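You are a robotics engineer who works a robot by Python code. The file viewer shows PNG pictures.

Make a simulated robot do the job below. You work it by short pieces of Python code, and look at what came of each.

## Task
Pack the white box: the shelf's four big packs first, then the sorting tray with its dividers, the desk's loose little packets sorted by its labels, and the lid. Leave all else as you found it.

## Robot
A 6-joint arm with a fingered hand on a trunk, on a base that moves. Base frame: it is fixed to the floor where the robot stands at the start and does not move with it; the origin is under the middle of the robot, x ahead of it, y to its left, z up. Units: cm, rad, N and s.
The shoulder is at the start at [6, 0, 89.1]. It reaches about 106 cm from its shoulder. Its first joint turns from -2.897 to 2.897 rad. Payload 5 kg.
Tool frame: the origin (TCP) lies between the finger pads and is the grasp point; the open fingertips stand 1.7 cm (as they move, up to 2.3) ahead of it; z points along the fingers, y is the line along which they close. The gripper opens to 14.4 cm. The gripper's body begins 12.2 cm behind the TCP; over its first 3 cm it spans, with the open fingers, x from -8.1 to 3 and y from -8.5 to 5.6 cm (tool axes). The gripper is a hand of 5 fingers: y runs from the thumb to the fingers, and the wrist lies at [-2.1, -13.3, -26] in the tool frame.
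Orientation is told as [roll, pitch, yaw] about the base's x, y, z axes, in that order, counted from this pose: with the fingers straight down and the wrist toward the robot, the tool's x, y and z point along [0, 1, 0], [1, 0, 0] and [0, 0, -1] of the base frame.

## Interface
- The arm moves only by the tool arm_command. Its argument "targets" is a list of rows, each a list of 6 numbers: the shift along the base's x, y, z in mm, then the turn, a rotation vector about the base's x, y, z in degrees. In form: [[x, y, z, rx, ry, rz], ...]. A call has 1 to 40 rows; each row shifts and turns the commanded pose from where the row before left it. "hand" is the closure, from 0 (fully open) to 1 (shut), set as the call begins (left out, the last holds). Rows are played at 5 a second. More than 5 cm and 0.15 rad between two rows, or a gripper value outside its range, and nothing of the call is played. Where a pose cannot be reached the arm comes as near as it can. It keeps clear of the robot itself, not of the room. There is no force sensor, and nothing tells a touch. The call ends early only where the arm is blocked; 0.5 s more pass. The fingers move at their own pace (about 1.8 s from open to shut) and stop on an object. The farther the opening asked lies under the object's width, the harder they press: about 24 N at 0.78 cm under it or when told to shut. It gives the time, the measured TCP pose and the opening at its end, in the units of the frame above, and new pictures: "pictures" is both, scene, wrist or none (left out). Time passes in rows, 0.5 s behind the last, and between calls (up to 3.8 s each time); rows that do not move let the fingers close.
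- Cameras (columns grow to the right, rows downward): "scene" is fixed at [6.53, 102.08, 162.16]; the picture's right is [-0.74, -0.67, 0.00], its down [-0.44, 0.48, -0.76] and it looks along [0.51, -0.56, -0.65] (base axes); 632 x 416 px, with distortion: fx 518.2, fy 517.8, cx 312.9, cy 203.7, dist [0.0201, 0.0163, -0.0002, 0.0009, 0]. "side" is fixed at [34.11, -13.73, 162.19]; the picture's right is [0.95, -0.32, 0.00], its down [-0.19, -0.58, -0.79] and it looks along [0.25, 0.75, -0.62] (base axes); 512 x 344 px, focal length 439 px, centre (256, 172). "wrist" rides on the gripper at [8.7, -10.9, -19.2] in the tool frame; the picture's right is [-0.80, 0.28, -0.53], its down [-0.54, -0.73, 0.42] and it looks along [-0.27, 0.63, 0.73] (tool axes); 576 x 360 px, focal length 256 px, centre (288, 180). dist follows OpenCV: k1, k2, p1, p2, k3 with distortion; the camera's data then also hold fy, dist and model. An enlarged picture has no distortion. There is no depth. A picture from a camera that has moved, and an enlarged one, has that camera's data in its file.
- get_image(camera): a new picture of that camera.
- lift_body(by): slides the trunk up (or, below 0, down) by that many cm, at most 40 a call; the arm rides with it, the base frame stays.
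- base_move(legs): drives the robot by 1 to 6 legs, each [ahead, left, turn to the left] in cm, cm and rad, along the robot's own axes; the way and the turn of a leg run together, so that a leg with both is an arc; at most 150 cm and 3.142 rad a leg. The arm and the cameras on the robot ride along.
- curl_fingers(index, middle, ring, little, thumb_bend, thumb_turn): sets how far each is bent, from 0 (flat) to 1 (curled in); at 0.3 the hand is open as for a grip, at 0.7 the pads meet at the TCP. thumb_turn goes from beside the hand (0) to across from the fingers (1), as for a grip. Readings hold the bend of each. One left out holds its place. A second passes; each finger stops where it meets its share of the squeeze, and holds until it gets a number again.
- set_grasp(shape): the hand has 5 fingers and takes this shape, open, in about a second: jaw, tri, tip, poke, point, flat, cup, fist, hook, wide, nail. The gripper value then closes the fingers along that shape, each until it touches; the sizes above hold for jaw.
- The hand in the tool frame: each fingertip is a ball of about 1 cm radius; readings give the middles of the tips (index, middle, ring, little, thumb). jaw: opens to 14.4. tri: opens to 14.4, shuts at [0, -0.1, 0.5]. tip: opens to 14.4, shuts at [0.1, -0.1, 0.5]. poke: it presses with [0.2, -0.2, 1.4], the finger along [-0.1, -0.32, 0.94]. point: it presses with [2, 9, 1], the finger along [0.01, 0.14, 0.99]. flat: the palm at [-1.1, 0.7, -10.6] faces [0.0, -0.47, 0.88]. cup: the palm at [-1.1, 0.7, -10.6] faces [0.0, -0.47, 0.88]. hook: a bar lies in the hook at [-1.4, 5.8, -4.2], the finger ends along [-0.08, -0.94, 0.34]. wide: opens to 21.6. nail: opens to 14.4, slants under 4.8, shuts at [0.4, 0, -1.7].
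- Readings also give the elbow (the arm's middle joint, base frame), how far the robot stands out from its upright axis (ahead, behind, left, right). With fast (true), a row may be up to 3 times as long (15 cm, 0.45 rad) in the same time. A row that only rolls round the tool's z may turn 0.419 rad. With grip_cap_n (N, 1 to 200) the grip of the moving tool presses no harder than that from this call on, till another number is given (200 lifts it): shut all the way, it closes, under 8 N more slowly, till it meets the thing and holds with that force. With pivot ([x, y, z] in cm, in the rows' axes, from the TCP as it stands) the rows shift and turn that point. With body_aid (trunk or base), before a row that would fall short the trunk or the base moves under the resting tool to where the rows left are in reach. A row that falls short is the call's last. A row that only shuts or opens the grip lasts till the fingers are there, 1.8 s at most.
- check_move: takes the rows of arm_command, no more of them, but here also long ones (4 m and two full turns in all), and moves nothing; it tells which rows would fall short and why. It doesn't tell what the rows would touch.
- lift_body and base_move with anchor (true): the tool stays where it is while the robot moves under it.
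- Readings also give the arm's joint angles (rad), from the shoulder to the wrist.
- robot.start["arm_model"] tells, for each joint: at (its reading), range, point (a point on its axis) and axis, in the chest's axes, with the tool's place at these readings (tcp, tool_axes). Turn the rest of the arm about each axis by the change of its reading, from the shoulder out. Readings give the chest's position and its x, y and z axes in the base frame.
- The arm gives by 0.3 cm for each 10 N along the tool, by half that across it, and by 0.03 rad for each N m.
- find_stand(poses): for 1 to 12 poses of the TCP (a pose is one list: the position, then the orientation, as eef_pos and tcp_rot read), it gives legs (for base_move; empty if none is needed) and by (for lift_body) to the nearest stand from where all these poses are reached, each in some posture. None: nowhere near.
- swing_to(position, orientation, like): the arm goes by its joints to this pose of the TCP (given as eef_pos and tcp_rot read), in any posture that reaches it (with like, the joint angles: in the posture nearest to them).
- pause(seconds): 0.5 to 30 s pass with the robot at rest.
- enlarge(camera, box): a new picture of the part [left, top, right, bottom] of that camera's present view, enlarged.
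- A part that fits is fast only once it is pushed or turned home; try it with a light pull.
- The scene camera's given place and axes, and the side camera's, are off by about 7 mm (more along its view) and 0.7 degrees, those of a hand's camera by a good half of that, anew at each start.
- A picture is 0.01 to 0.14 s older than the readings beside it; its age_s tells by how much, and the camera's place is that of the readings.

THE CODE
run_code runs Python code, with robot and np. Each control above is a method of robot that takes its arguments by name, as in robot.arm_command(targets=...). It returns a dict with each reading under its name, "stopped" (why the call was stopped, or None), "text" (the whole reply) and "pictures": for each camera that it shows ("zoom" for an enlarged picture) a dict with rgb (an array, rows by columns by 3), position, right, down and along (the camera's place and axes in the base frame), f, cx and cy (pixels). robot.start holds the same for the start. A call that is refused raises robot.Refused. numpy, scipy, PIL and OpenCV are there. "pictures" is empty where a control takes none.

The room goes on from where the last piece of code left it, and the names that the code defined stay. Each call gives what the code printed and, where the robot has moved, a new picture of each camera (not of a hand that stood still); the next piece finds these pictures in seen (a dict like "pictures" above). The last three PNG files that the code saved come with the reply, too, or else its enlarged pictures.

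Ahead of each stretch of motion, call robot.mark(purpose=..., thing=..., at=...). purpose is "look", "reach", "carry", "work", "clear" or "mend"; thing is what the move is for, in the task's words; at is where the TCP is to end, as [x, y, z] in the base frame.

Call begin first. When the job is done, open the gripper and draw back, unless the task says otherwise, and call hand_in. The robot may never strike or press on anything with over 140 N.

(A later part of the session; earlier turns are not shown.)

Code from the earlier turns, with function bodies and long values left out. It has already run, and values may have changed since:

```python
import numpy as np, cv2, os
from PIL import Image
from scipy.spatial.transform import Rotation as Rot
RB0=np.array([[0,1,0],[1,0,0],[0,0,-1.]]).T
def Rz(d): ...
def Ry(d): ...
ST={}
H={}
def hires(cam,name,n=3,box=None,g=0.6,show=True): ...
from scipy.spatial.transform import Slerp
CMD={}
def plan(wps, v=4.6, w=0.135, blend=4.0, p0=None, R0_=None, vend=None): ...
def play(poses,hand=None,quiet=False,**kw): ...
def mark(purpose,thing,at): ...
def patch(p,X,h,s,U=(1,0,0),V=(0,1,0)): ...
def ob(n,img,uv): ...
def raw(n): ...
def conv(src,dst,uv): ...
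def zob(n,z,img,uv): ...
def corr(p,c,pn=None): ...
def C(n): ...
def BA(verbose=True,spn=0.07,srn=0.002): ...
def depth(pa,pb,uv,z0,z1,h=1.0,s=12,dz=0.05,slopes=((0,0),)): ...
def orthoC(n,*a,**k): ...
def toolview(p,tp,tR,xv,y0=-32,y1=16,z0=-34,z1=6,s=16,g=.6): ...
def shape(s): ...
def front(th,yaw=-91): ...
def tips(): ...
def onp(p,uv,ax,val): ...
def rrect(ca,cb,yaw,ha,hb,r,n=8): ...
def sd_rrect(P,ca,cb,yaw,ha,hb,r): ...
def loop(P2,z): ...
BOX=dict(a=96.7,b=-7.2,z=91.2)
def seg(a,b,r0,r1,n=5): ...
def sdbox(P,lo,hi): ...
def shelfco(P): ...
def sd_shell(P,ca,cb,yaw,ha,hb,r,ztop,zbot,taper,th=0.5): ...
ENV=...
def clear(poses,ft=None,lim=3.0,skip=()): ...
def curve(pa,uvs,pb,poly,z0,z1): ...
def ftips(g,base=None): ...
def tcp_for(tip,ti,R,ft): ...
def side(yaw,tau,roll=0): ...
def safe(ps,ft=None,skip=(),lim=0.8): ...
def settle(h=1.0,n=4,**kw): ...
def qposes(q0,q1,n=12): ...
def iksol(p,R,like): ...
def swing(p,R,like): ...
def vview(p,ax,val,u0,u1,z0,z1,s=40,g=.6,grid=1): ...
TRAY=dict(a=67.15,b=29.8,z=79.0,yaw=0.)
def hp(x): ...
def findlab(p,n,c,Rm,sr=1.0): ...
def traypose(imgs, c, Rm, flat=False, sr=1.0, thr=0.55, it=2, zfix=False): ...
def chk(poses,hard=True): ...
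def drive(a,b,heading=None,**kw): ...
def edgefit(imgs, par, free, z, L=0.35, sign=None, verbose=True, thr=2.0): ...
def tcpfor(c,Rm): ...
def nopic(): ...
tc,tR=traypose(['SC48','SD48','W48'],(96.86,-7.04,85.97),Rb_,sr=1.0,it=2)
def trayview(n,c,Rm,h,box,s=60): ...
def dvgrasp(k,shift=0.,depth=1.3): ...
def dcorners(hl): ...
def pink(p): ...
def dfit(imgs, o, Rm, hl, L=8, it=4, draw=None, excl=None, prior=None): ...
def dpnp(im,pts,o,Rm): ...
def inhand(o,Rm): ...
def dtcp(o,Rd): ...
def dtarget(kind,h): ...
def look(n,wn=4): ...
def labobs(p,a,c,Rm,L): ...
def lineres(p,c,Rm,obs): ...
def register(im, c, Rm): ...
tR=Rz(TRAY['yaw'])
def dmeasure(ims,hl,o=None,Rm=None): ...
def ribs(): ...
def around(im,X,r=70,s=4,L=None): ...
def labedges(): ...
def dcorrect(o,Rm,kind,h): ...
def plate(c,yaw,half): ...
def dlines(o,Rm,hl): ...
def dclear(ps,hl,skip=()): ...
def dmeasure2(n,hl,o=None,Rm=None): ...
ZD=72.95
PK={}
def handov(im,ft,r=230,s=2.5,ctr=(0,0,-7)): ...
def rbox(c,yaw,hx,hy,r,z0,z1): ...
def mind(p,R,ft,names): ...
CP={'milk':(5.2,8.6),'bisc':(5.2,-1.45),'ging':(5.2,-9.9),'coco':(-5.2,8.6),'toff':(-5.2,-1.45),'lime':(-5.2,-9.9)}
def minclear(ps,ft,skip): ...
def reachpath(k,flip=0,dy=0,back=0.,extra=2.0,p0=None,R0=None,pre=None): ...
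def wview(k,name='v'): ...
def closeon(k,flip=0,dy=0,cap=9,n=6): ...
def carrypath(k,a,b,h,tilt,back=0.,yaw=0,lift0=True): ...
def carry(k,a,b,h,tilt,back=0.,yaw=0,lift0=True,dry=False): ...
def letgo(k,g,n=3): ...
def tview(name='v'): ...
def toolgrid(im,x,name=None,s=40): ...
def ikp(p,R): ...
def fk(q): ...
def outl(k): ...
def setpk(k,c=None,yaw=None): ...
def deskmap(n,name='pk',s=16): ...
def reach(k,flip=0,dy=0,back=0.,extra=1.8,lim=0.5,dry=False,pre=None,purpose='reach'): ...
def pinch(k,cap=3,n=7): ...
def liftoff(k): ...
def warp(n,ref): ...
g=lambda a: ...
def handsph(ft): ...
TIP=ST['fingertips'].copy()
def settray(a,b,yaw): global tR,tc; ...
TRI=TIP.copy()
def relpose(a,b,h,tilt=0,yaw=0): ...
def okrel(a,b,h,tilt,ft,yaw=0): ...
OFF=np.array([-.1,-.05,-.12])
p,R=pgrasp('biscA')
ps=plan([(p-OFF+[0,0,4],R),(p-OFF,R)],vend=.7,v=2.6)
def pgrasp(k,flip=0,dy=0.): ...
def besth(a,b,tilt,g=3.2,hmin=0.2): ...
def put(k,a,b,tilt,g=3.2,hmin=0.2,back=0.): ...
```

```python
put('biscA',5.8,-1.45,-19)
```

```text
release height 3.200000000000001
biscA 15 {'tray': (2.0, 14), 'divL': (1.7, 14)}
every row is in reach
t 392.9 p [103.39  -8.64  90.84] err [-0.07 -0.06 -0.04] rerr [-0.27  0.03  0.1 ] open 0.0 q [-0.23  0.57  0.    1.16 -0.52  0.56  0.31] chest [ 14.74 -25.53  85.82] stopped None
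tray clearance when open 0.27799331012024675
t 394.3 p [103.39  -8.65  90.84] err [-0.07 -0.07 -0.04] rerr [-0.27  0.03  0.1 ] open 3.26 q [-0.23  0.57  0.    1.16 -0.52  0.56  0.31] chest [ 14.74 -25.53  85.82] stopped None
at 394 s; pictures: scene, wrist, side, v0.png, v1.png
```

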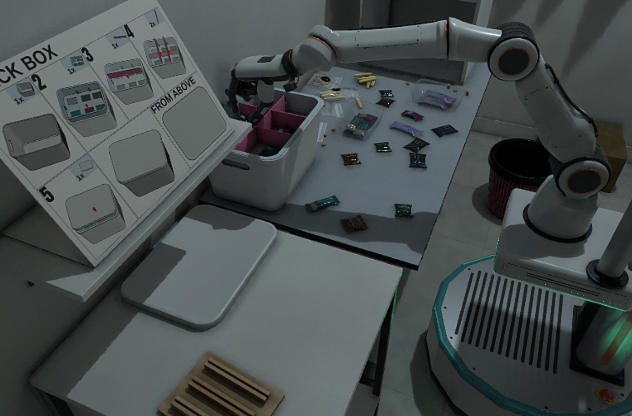

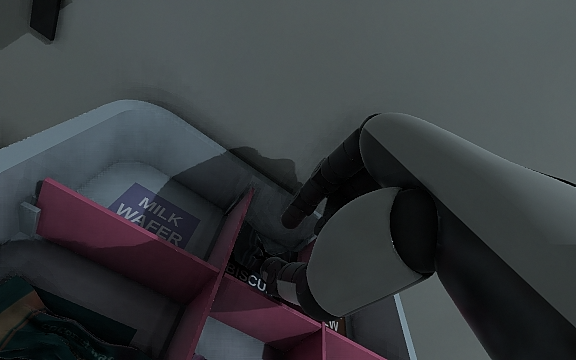

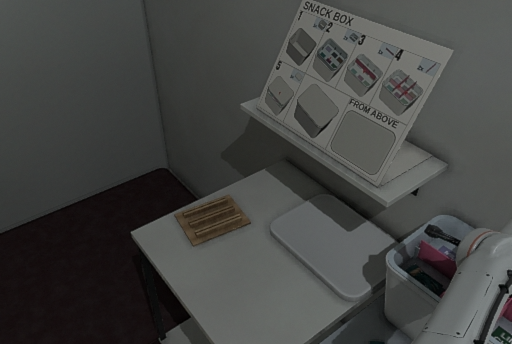

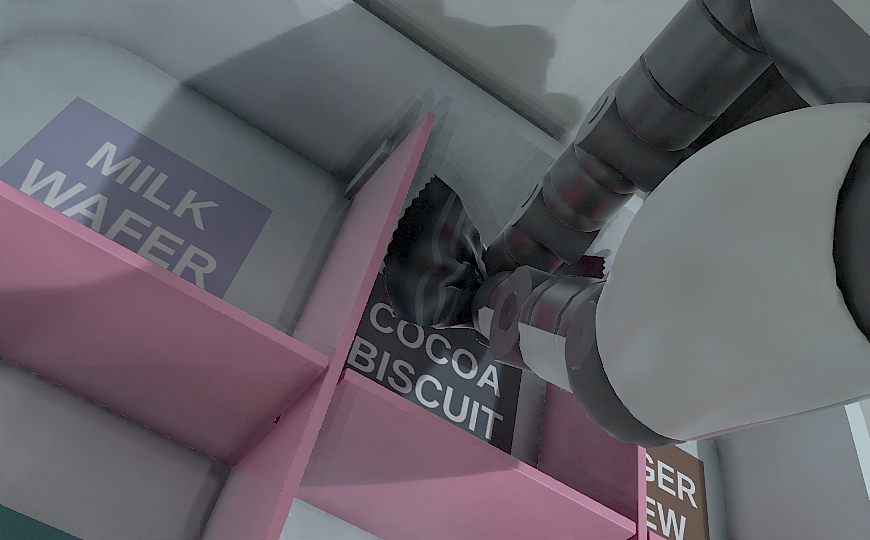

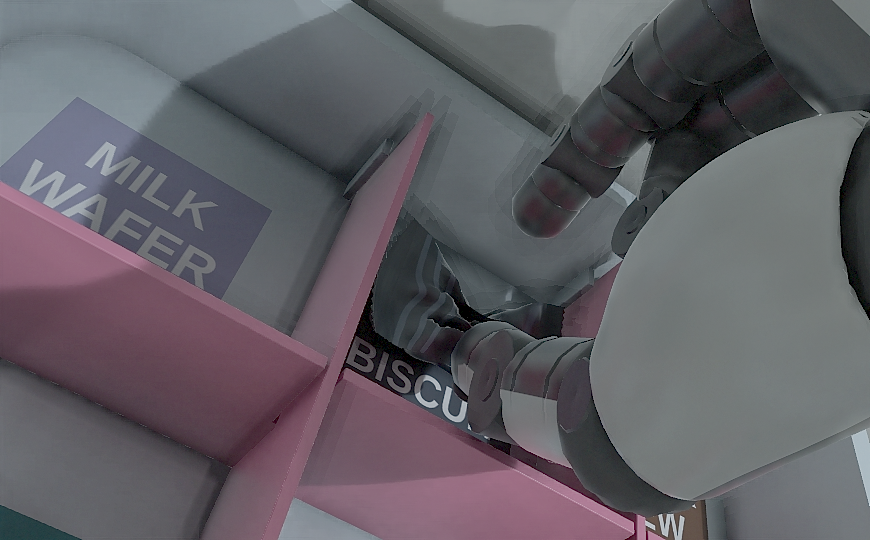

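```python
OFF=np.array([0.,0.,-.05])
def montage(names,out='m'):
    ims=[np.array(Image.open(n+'.png').convert('RGB')) for n in names];h=min(i.shape[0] for i in ims)
    Image.fromarray(np.hstack([i[:h] for i in ims])).save(out+'.png')
for bk in(3,5,7):
    try: reach('gingB',back=bk,extra=1.6,dry=True);print('ok',bk)
    except Exception as e:print(bk,e)
nopic()
```

```text
gingB 16 2 {'wall': (1.5, 0), 'tray': (1.6, 0), 'divL': (1.2, 0)} {'box': (1.8, 11)}
every row is in reach
ok 3
gingB 16 2 {'wall': (1.5, 0), 'tray': (1.7, 0), 'divL': (1.2, 0)} {'box': (1.9, 12)}
every row is in reach
ok 5
gingB 17 2 {'wall': (1.5, 0), 'tray': (1.7, 0), 'divL': (1.2, 0)} {'box': (1.9, 13)}
every row is in reach
ok 7
at 394 s; pictures: scene, wrist, side, none.png
```

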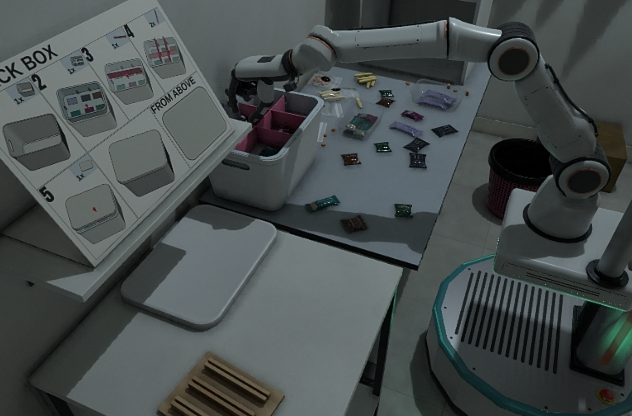

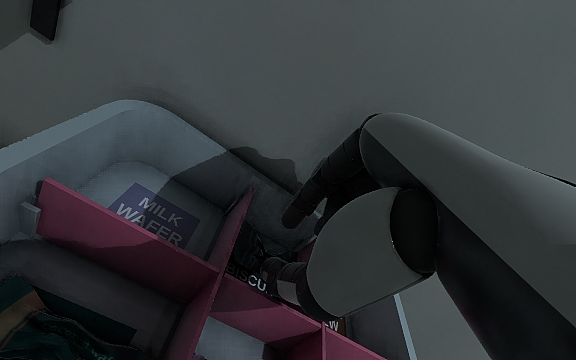

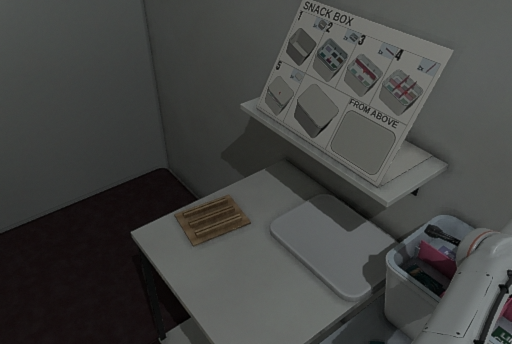

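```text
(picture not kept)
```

```python
def fetch(k,flip=0,dy=0,back=0.,extra=1.7,lim=0.5):
    reach(k,flip,dy,back,extra,lim);wview(k,'a0');pinch(k,cap=3,n=6);wview(k,'a1');montage(['a0','a1'],'m')
fetch('gingB',back=4)
import os
for n in('a0','a1'):os.remove(n+'.png')
```

```text
gingB 16 2 {'wall': (1.5, 0), 'tray': (1.6, 0), 'divL': (1.2, 0)} {'box': (1.8, 11)}
every row is in reach
t 398.3 p [ 78.25 -23.41  74.88] err [ 0.05 -0.03  0.03] rerr [ 0.04  0.15 -0.23] open 5.56 q [ 0.14  0.22  0.    1.92  0.54  0.73 -1.42] chest [ 14.64 -25.48  85.89] stopped None
off target [ 0.05 -0.03  0.08] [74.35 81.55 74.58]
t 401.0 p [ 78.27 -23.3   74.83] err [ 0.06  0.08 -0.02] rerr [-0.02  0.24 -0.23] open 0.0 q [ 0.14  0.22  0.    1.92  0.54  0.73 -1.42] chest [ 14.63 -25.47  85.89] stopped None
[[0.25, 0.89, 0.72], [-1.21, -0.43, -6.67], [0.08, -1.26, 0.45]]
at 401 s; pictures: scene, wrist, side, m.png
```

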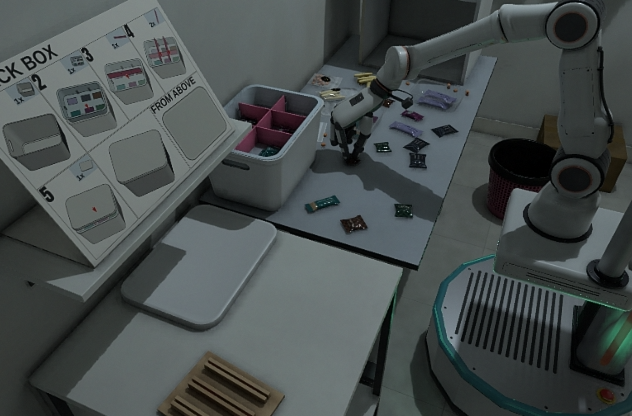

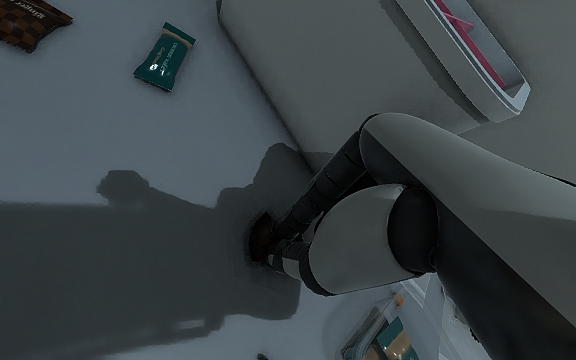

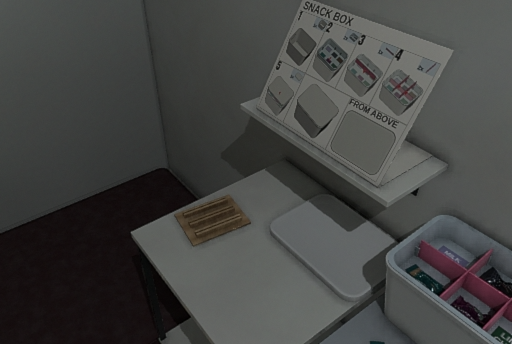

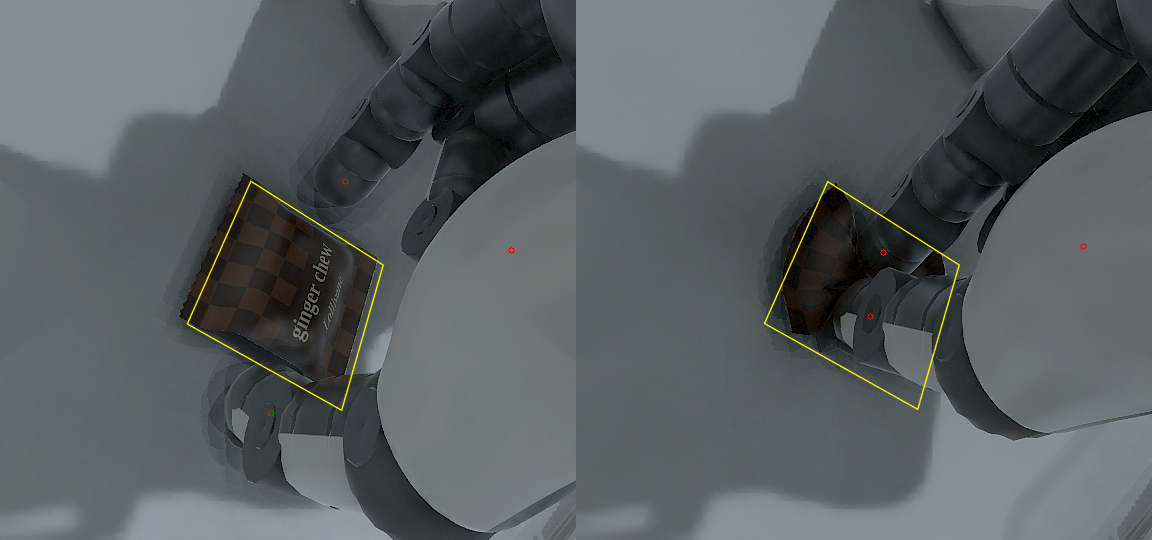

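```python
for k in PK:
    if 'p_'+k in ENV:setpk(k,PK[k]['c']+[-.05,.2,0])
def carrypath(k,a,b,h,tilt,back=0.,yaw=0,lift0=True):
    p,R=relpose(a,b,h,tilt,yaw);p0=CMD['p'];R0=CMD['R']
    w=[(p0+[0,0,3],None),(p0+[-back,0,9],None)]
    t=np.clip((77-p0[0]+back)/max(p[0]-p0[0]+back,1),0,1);Rmid=Slerp([0,1],Rot.from_matrix([R0,R]))(.65).as_matrix()
    w+=[(np.array([max(min(77,p0[0]+12),p0[0]-back) if not back else p0[0]-back,p0[1]+(p[1]-p0[1])*max(t,.45),96.5]),Rmid),(np.array([p[0]-1.5,p[1],97.5]),R),(p+[0,0,3],R),(p,R)]
    ps=plan(w,blend=6,vend=.9);return [(p0+[0,0,.5],R0)]+ps,p,R
def put(k,a,b,tilt,g=3.2,hmin=0.2,back=0.,yaw=0):
    h=next((h for h in np.arange(hmin,7.5,.1) if okrel(a,b,h,tilt,ftips(g,TIP),yaw)),None);print('release height',h);assert h is not None
    ps=carry(k,a,b,h,tilt,back=back,yaw=yaw,dry=True)
    mark('carry',PK[k]['name']+' packet',ps[-1][0]);play(ps,quiet=True);tview('b0')
    p,R=CMD['p'].copy(),CMD['R'].copy();up=95.2-p[2];dx=-.25*(tilt<-5)
    mark('clear',PK[k]['name']+' packet',p+[dx*up,0,up]);play([(p,R)]*3+[(p+np.array([dx,0,1])*up*f,R) for f in(.3,1)],hand=1-g/14.4,grip_cap_n=12);ENV.pop('p_'+k,None);tview('b1')
    montage(['b0','b1'],'r');os.remove('b0.png');os.remove('b1.png')
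def reachpath(k,flip=0,dy=0,back=0.,extra=2.0,p0=None,R0=None,pre=None):
    p,R=pgrasp(k,flip,dy);p0=CMD['p'];R0=CMD['R'];w=[]
    if p0[0]>84:
        if p0[2]<94: w+=[(np.array([p0[0],p0[1],96.]),None)]
        t=np.clip((p0[0]-78)/max(p0[0]-p[0],1),0,1);Rmid=Slerp([0,1],Rot.from_matrix([R0,R]))(min(1,t*.9)).as_matrix()
        w+=[(np.array([min(78,max(p[0]-back,70)) if p[0]>74 else 78,p0[1]+(p[1]-p0[1])*min(t,.6),96.3]),Rmid)]
    w+=[(p+[-back,0,9],R),(p+[0,0,3],R),(p,R)]
    return plan(w,blend=6,vend=.8),p,R
def fetch(k,flip=0,dy=0,back=0.,extra=1.7,lim=0.5):
    reach(k,flip,dy,back,extra,lim);wview(k,'a0');pinch(k,cap=3,n=6);wview(k,'a1');montage(['a0','a1'],'m');os.remove('a0.png');os.remove('a1.png')
put('gingB',5.6,-9.9,-18,back=4)
fetch('cocoA',back=3)
```

```text
release height 3.300000000000001
gingB 17 {'wall': (2.0, 16), 'tray': (1.7, 16), 'divL': (1.6, 16)}
every row is in reach
t 407.1 p [102.25 -16.87  95.22] err [-0.12  0.17  0.02] rerr [-0.11  0.01 -0.07] open 3.23 q [-0.1   0.49  0.    1.16 -0.28  0.62 -0.01] chest [ 14.69 -25.45  85.88] stopped None
cocoA 15 0 {} {'divL': (1.9, 0), 'tray': (2.0, 3)}
every row is in reach
t 410.4 p [78.06 -1.61 74.83] err [-0.09  0.11 -0.02] rerr [-0.01 -0.01 -0.05] open 4.64 q [-0.59  0.41  0.    1.65 -1.07  1.22  1.36] chest [ 14.58 -25.4   85.83] stopped None
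off target [-0.09  0.11  0.03] [74.34 81.5  74.42]
t 413.1 p [78.06 -1.69 74.91] err [-0.09  0.04  0.06] rerr [ 0.08 -0.09 -0.05] open 0.0 q [-0.59  0.41  0.    1.65 -1.07  1.22  1.36] chest [ 14.59 -25.41  85.82] stopped None
[[0.17, 0.88, 0.62], [-1.17, -0.63, -7.22], [-0.21, -1.2, 0.5]]
at 413 s; pictures: scene, wrist, side, r.png, m.png
```

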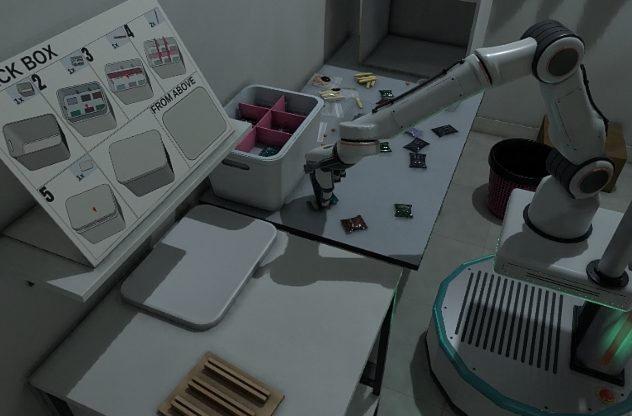

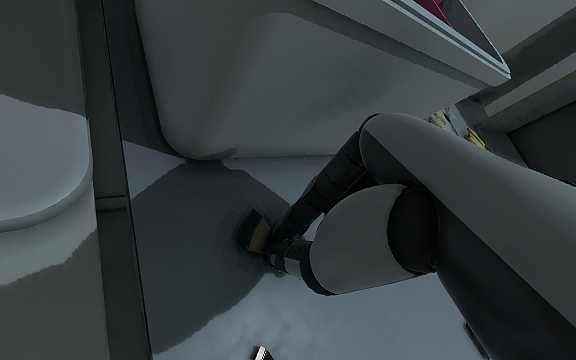

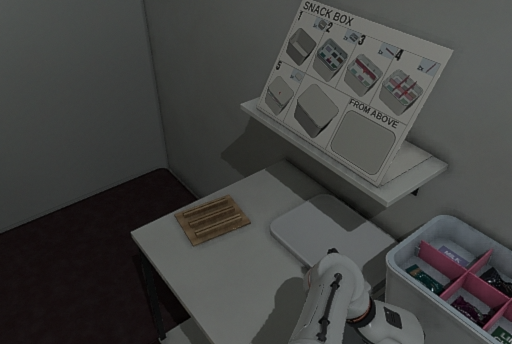

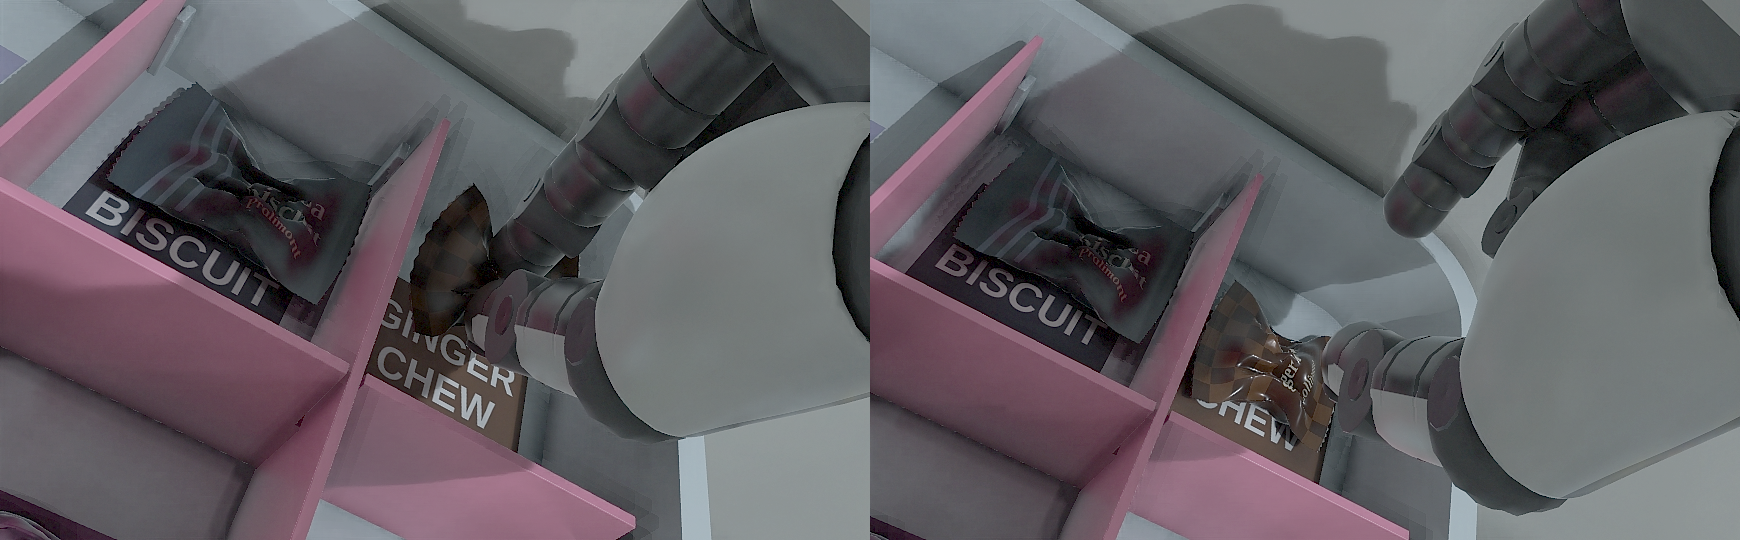

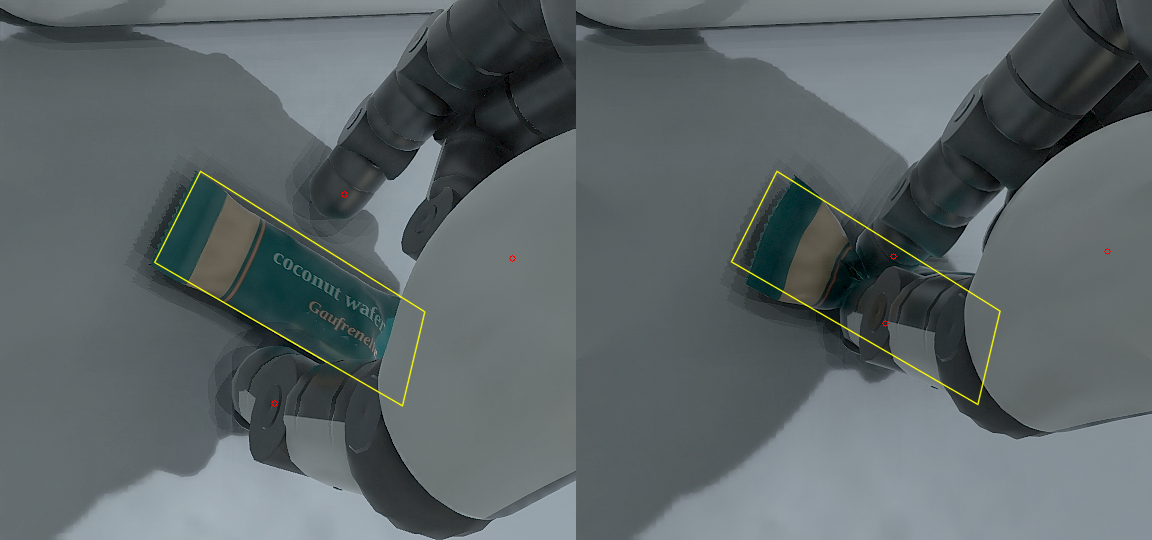

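```python
put('cocoA',-4.2,8.9,-2,g=2.6,back=3)
fetch('toffB',dy=0.1)
```

```text
release height 3.6000000000000014
cocoA 15 {'divL': (1.2, 14)}
every row is in reach
t 419.1 p [93.2   1.71 94.93] err [-0.05  0.14 -0.27] rerr [-0.17 -0.12 -0.1 ] open 2.75 q [-0.4   0.59  0.    0.89 -0.61  1.21  0.11] chest [ 14.62 -25.34  85.86] stopped None
toffB 19 0 {} {'tub1': (0.3, 18), 'p_milk': (1.2, 18)}
Traceback (most recent call last):
  File "code172", line 2, in <module>
    fetch('toffB',dy=0.1)
    ~~~~~^^^^^^^^^^^^^^^^
  File "code171", line 25, in fetch
    reach(k,flip,dy,back,extra,lim);wview(k,'a0');pinch(k,cap=3,n=6);wview(k,'a1');montage(['a0','a1'],'m');os.remove('a0.png');os.remove('a1.png')
    ~~~~~^^^^^^^^^^^^^^^^^^^^^^^^^^
  File "code157", line 7, in reach
    bad={m:v for m,v in r.items() if v[0]<lim};assert not bad,bad
                                                      ^^^^^^^
AssertionError: {'tub1': (0.3, 18)}
at 419 s; pictures: scene, wrist, side, r.png
```

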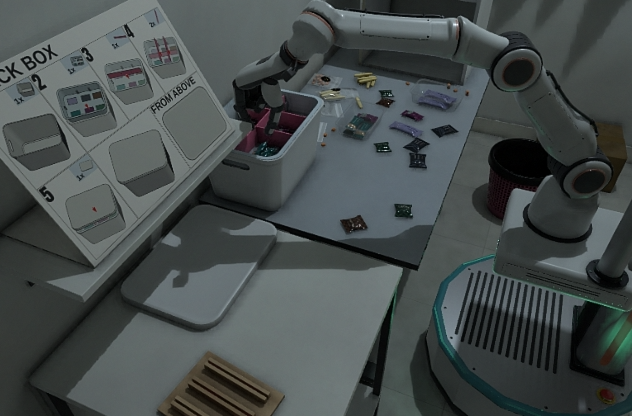

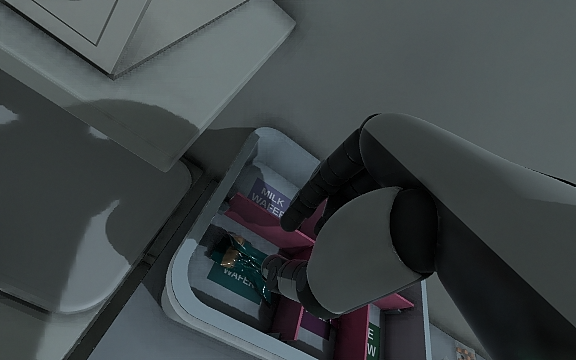

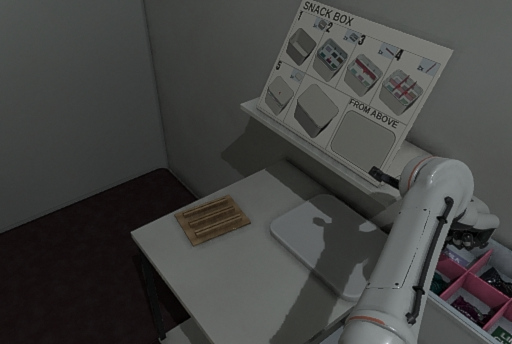

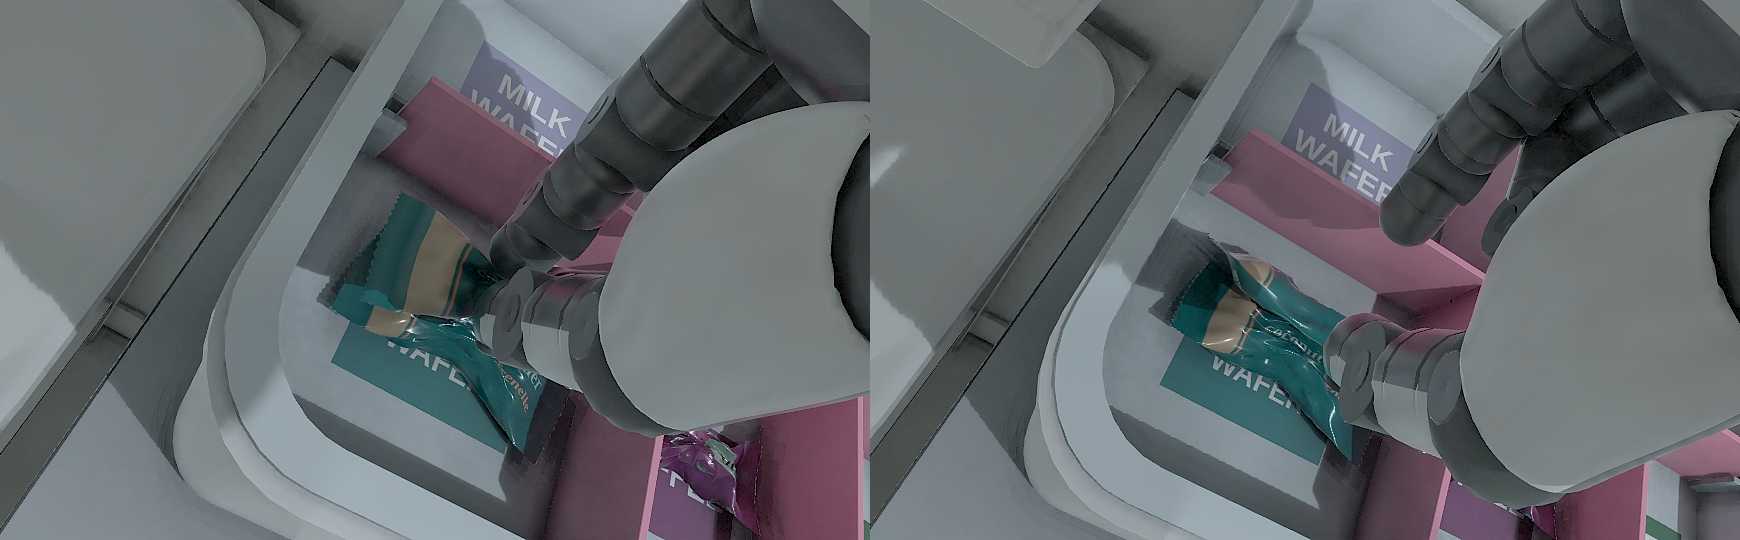

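```python
fetch('toffB',dy=-0.3,extra=1.3)
```

```text
toffB 19 0 {} {'tub1': (0.8, 18), 'p_milk': (1.0, 18)}
every row is in reach
t 424.3 p [ 68.11 -53.34  74.83] err [-0.13  0.08 -0.02] rerr [ 0.12 -0.03  0.02] open 4.63 q [ 0.72  0.58  0.    1.4  -0.    1.81 -2.74] chest [ 14.55 -25.48  86.02] stopped None
off target [-0.13  0.08  0.03] [74.35 81.54 74.43]
t 426.8 p [ 68.22 -53.28  74.83] err [-0.02  0.14 -0.02] rerr [ 0.01 -0.    0.02] open 0.0 q [ 0.72  0.58  0.    1.4  -0.    1.81 -2.74] chest [ 14.54 -25.48  86.03] stopped None
[[0.19, 0.79, 0.68], [-1.17, -0.52, -7.08], [-0.05, -1.48, 0.5]]
at 427 s; pictures: scene, wrist, side, m.png
```

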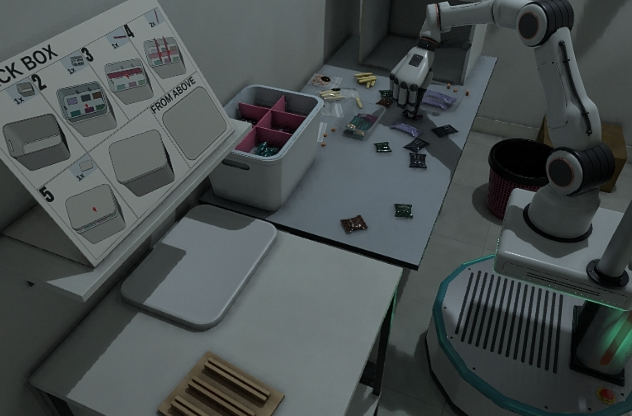

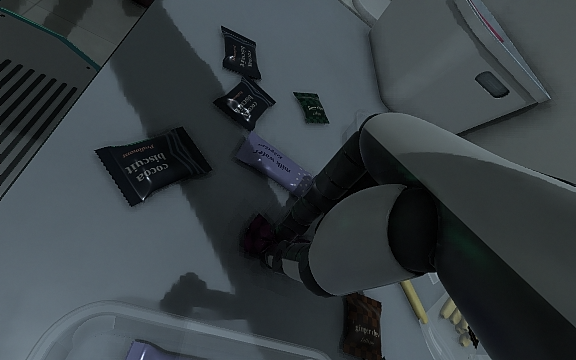

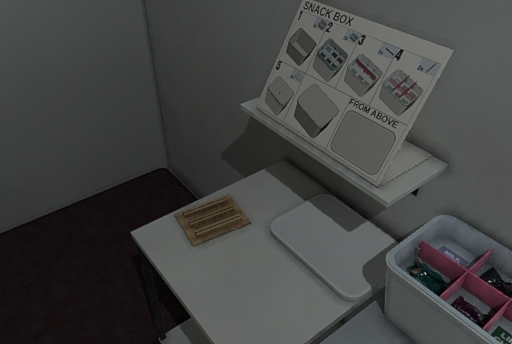

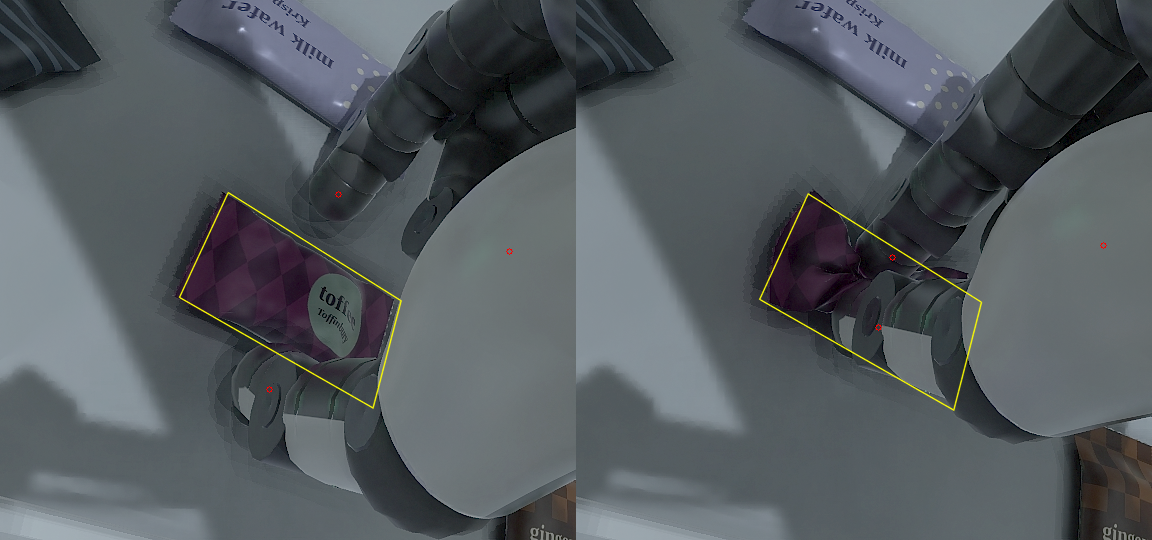

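```python
put('toffB',-5.9,-1.3,2,g=2.6)
fetch('biscD')
```

```text
release height 3.100000000000001
toffB 20 {'tray': (1.0, 19)}
every row is in reach
t 434.1 p [91.89 -8.56 95.12] err [ 0.13  0.1  -0.08] rerr [-0.17  0.06  0.25] open 2.58 q [-0.24  0.48  0.    1.03 -0.48  1.22 -0.08] chest [ 14.66 -25.5   85.92] stopped None
biscD 17 0 {} {}
every row is in reach
t 438.6 p [ 56.36 -48.61  74.87] err [-0.08  0.13  0.02] rerr [-0.02  0.15  0.06] open 5.86 q [ 0.57 -0.3   0.    2.47 -0.33  0.4   0.22] chest [ 14.72 -25.52  85.84] stopped None
off target [-0.08  0.13  0.07] [74.23 81.64 74.48]
t 441.3 p [ 56.36 -48.46  74.97] err [-0.08  0.28  0.12] rerr [-0.02  0.15  0.18] open 0.0 q [ 0.57 -0.3   0.    2.47 -0.33  0.4   0.21] chest [ 14.71 -25.52  85.84] stopped None
[[0.17, 0.72, 0.65], [-1.28, -0.61, -6.83], [-0.01, -1.37, 0.57]]
at 442 s; pictures: scene, wrist, side, r.png, m.png
```

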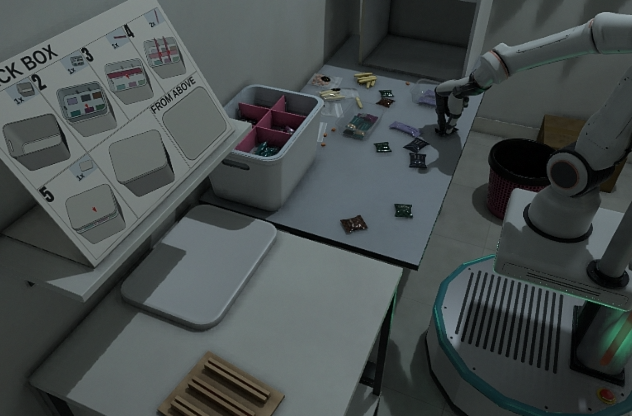

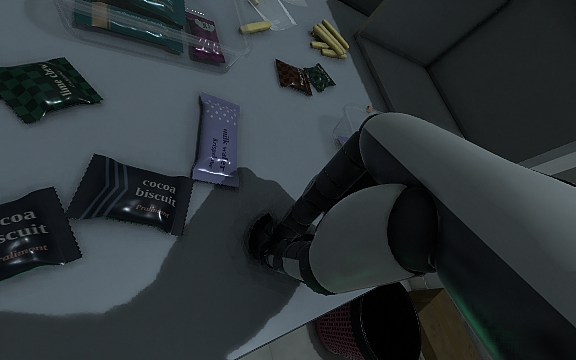

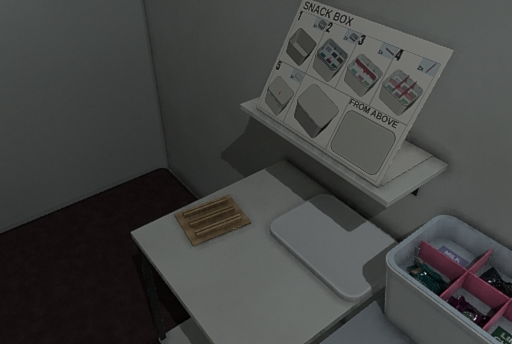

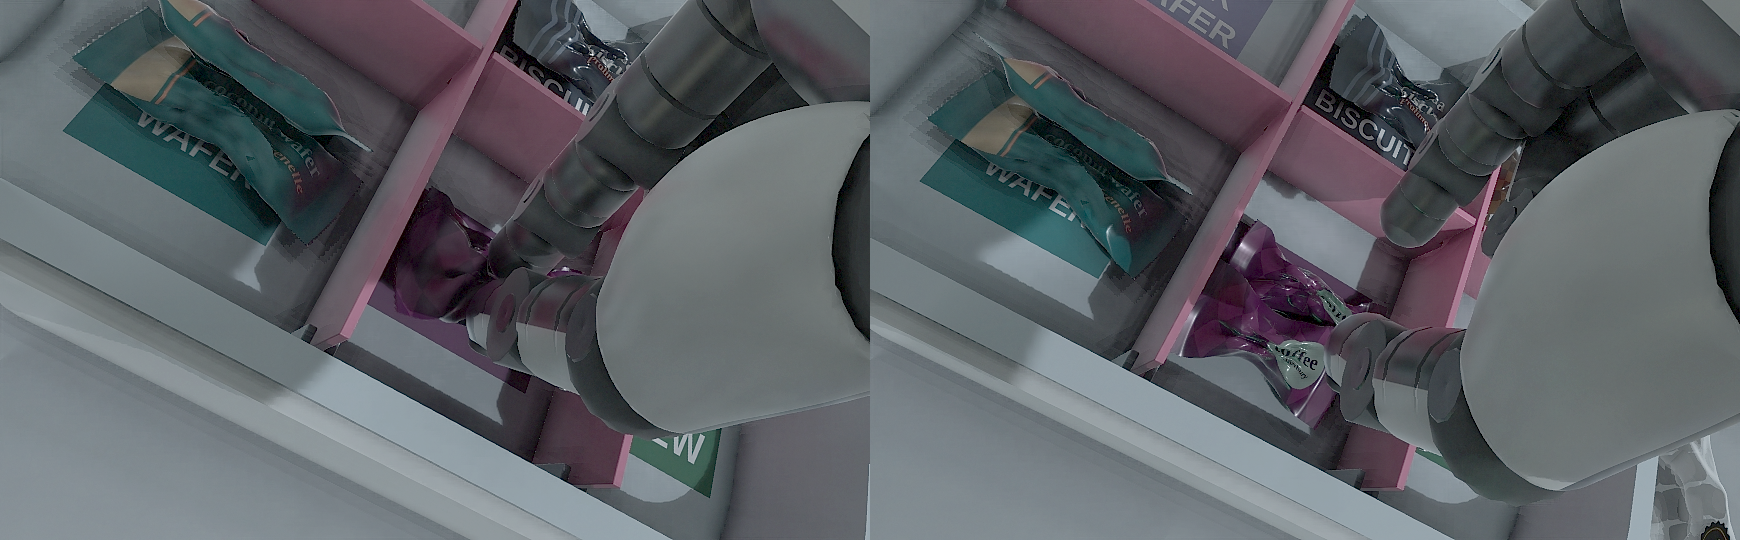

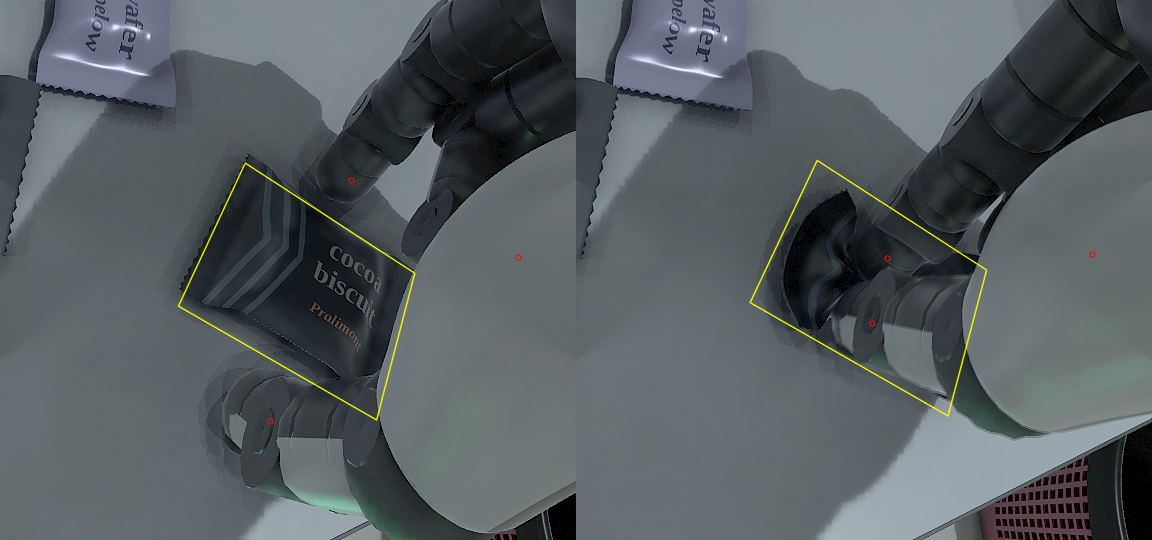

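```python
k='biscD';g_=3.2;a,b,tilt=3.1,-1.3,-12
h=next(h for h in np.arange(.2,7.5,.1) if okrel(a,b,h,tilt,ftips(g_,TIP)));print(h)
ps=carry(k,a,b,h,tilt,dry=True);mark('carry','cocoa biscuit packet',ps[-1][0]);play(ps,quiet=True)
mark('clear','cocoa biscuit packet',CMD['p']);play([(CMD['p'],CMD['R'])]*3,hand=1-g_/14.4,grip_cap_n=12);ENV.pop('p_'+k);tview('b0')
R4=Rz(1.15)@Ry(4)@RB0;P_=lambda a,z:np.r_[(tc+tR@[a,-1.3,0])[:2],z]
ps=plan([(P_(1.0,93.6),Rz(1.15)@Ry(-4)@RB0),(P_(-.4,93.2),R4),(P_(-.7,90.85),R4)],v=2,blend=1.2)
print(minclear(ps,ST['fingertips'],()));chk(ps+[(P_(-3.8,90.85),R4)])
assert min(v[0] for v in minclear(ps,ST['fingertips'],()).values())>0.15
mark('mend','white box',P_(-3.8,90.85))
play(ps+[(P_(a,90.85),R4) for a in(-1.3,-1.8,-2.4,-3.0,-3.5,-3.85)]);tview('b1');montage(['b0','b1'],'r');os.remove('b0.png');os.remove('b1.png')
def findtray(n):
    hires('scene','SC%d'%n,n=6,box=(195,70,345,215),show=False);hires('side','SD%d'%n,n=6,box=(370,200,512,344),show=False)
    best=None
    for da in(-2.6,-2.2,-1.8,-1.2,-.6,0):
        par=edgefit(['SC%d'%n],[tc[0]+da,tc[1],TRAY['yaw']*.5,10.7,15.07,3.0],[0,1,2],91.53,sign=-1)
findtray(73);Image.fromarray(g(H['SC73']['rgb'])).save('v.png')
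```

```text
5.500000000000002
biscD 21 {'divL': (1.1, 20)}
would fall short: row 6, 7, 8, 9 (row 6: the arm would meet the robot's body; short by 2.3 cm and 0.052 rad; another posture of the arm reaches the last pose; with body_aid the robot looks for a place from which the rows are in reach)
Traceback (most recent call last):
  File "code175", line 3, in <module>
    ps=carry(k,a,b,h,tilt,dry=True);mark('carry','cocoa biscuit packet',ps[-1][0]);play(ps,quiet=True)
  File "code144", line 15, in carry
    chk(ps)
    ~~~^^^^
  File "code96", line 4, in chk
    if hard and 'every row is in reach' not in t: raise RuntimeError('check_move')
                                                  ^^^^^^^^^^^^^^^^^^^^^^^^^^^^^^^^
RuntimeError: check_move
at 442 s; pictures: scene, wrist, side
```

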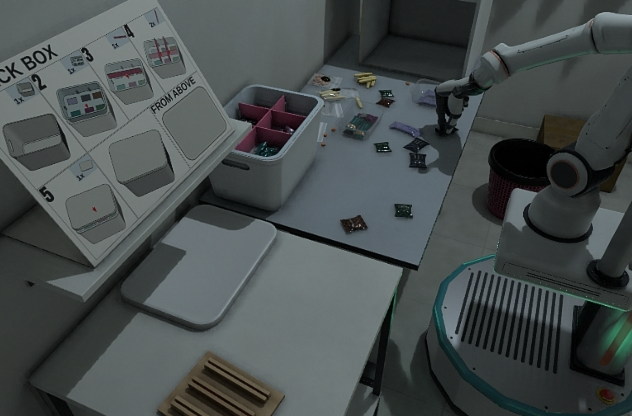

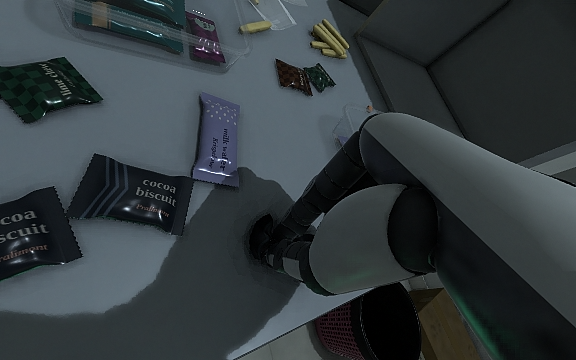

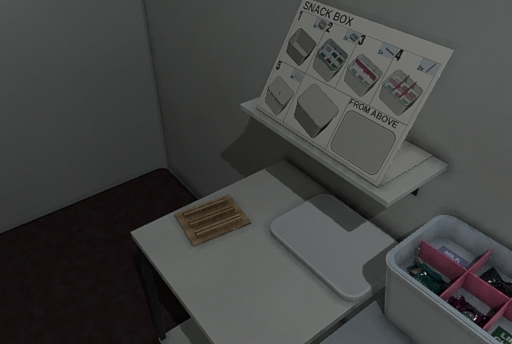

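```python
def carrypath(k,a,b,h,tilt,back=0.,yaw=0,lift0=True):
    p,R=relpose(a,b,h,tilt,yaw);p0=CMD['p'];R0=CMD['R'];fw=np.clip(68-p0[0],0,6)
    w=[(p0+[0,0,2.5],None),(p0+[fw-back,0,8.5],None)]
    t=np.clip((77-p0[0]+back)/max(p[0]-p0[0]+back,1),0,1);Rmid=Slerp([0,1],Rot.from_matrix([R0,R]))(.65).as_matrix()
    w+=[(np.array([max(77,p0[0]) if not back else p0[0]-back,p0[1]+(p[1]-p0[1])*max(t,.45),96.5]),Rmid),(np.array([p[0]-1.5,p[1],97.5]),R),(p+[0,0,min(3,96-p[2])],R),(p,R)]
    ps=plan(w,blend=6,vend=.9);return [(p0+[0,0,.5],R0)]+ps,p,R
ps=carry(k,a,b,h,tilt,dry=True);mark('carry','cocoa biscuit packet',ps[-1][0]);play(ps,quiet=True)
mark('clear','cocoa biscuit packet',CMD['p']);play([(CMD['p'],CMD['R'])]*3,hand=1-g_/14.4,grip_cap_n=12);ENV.pop('p_'+k);tview('b0')
R4=Rz(1.15)@Ry(4)@RB0;P_=lambda a,z:np.r_[(tc+tR@[a,-1.3,0])[:2],z]
ps=plan([(P_(1.0,93.6),Rz(1.15)@Ry(-4)@RB0),(P_(-.4,93.2),R4),(P_(-.7,90.85),R4)],v=2,blend=1.2)
print(minclear(ps,ST['fingertips'],()));chk(ps+[(P_(-3.8,90.85),R4)])
assert min(v[0] for v in minclear(ps,ST['fingertips'],()).values())>0.15
mark('mend','white box',P_(-3.8,90.85))
play(ps+[(P_(a,90.85),R4) for a in(-1.3,-1.8,-2.4,-3.0,-3.5,-3.85)]);tview('b1');montage(['b0','b1'],'r');os.remove('b0.png');os.remove('b1.png')
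def findtray(n):
    hires('scene','SC%d'%n,n=6,box=(195,70,345,215),show=False);hires('side','SD%d'%n,n=6,box=(370,200,512,344),show=False)
    for da in(-2.6,-2.2,-1.8,-1.2,-.6,0):
        par=edgefit(['SC%d'%n],[tc[0]+da,tc[1],TRAY['yaw']*.5,10.7,15.07,3.0],[0,1,2],91.53)
findtray(73);Image.fromarray(g(H['SC73']['rgb'])).save('v.png')
```

```text
biscD 20 {'divL': (1.1, 19)}
every row is in reach
t 448.6 p [100.73  -8.28  92.93] err [-0.03  0.21 -0.24] rerr [ 0.11  0.2  -0.07] open 3.1 q [-0.23  0.56  0.    1.05 -0.46  0.82  0.12] chest [ 14.68 -25.39  85.83] stopped None
{'divL': (0.4, 0)}
every row is in reach
t 451.6 p [93.56 -8.24 90.64] err [-0.17  0.14 -0.21] rerr [-0.    0.18  0.19] open 3.63 q [-0.24  0.57  0.    0.99 -0.46  1.2  -0.08] chest [ 14.71 -25.39  85.83] stopped None
['SC73'] [95.46 -7.11 -0.55 10.7  15.07  3.  ] 106 med 0.014
['SC73'] [95.46 -7.1  -0.55 10.7  15.07  3.  ] 105 med 0.012
['SC73'] [95.46 -7.11 -0.56 10.7  15.07  3.  ] 105 med 0.011
['SC73'] [96.62 -7.05  0.18 10.7  15.07  3.  ] 63 med 0.032
['SC73'] [96.7  -7.09 -0.36 10.7  15.07  3.  ] 60 med 0.015
['SC73'] [97.13 -7.1  -0.35 10.7  15.07  3.  ] 39 med 0.012
at 452 s; pictures: scene, wrist, side, r.png, v.png
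```

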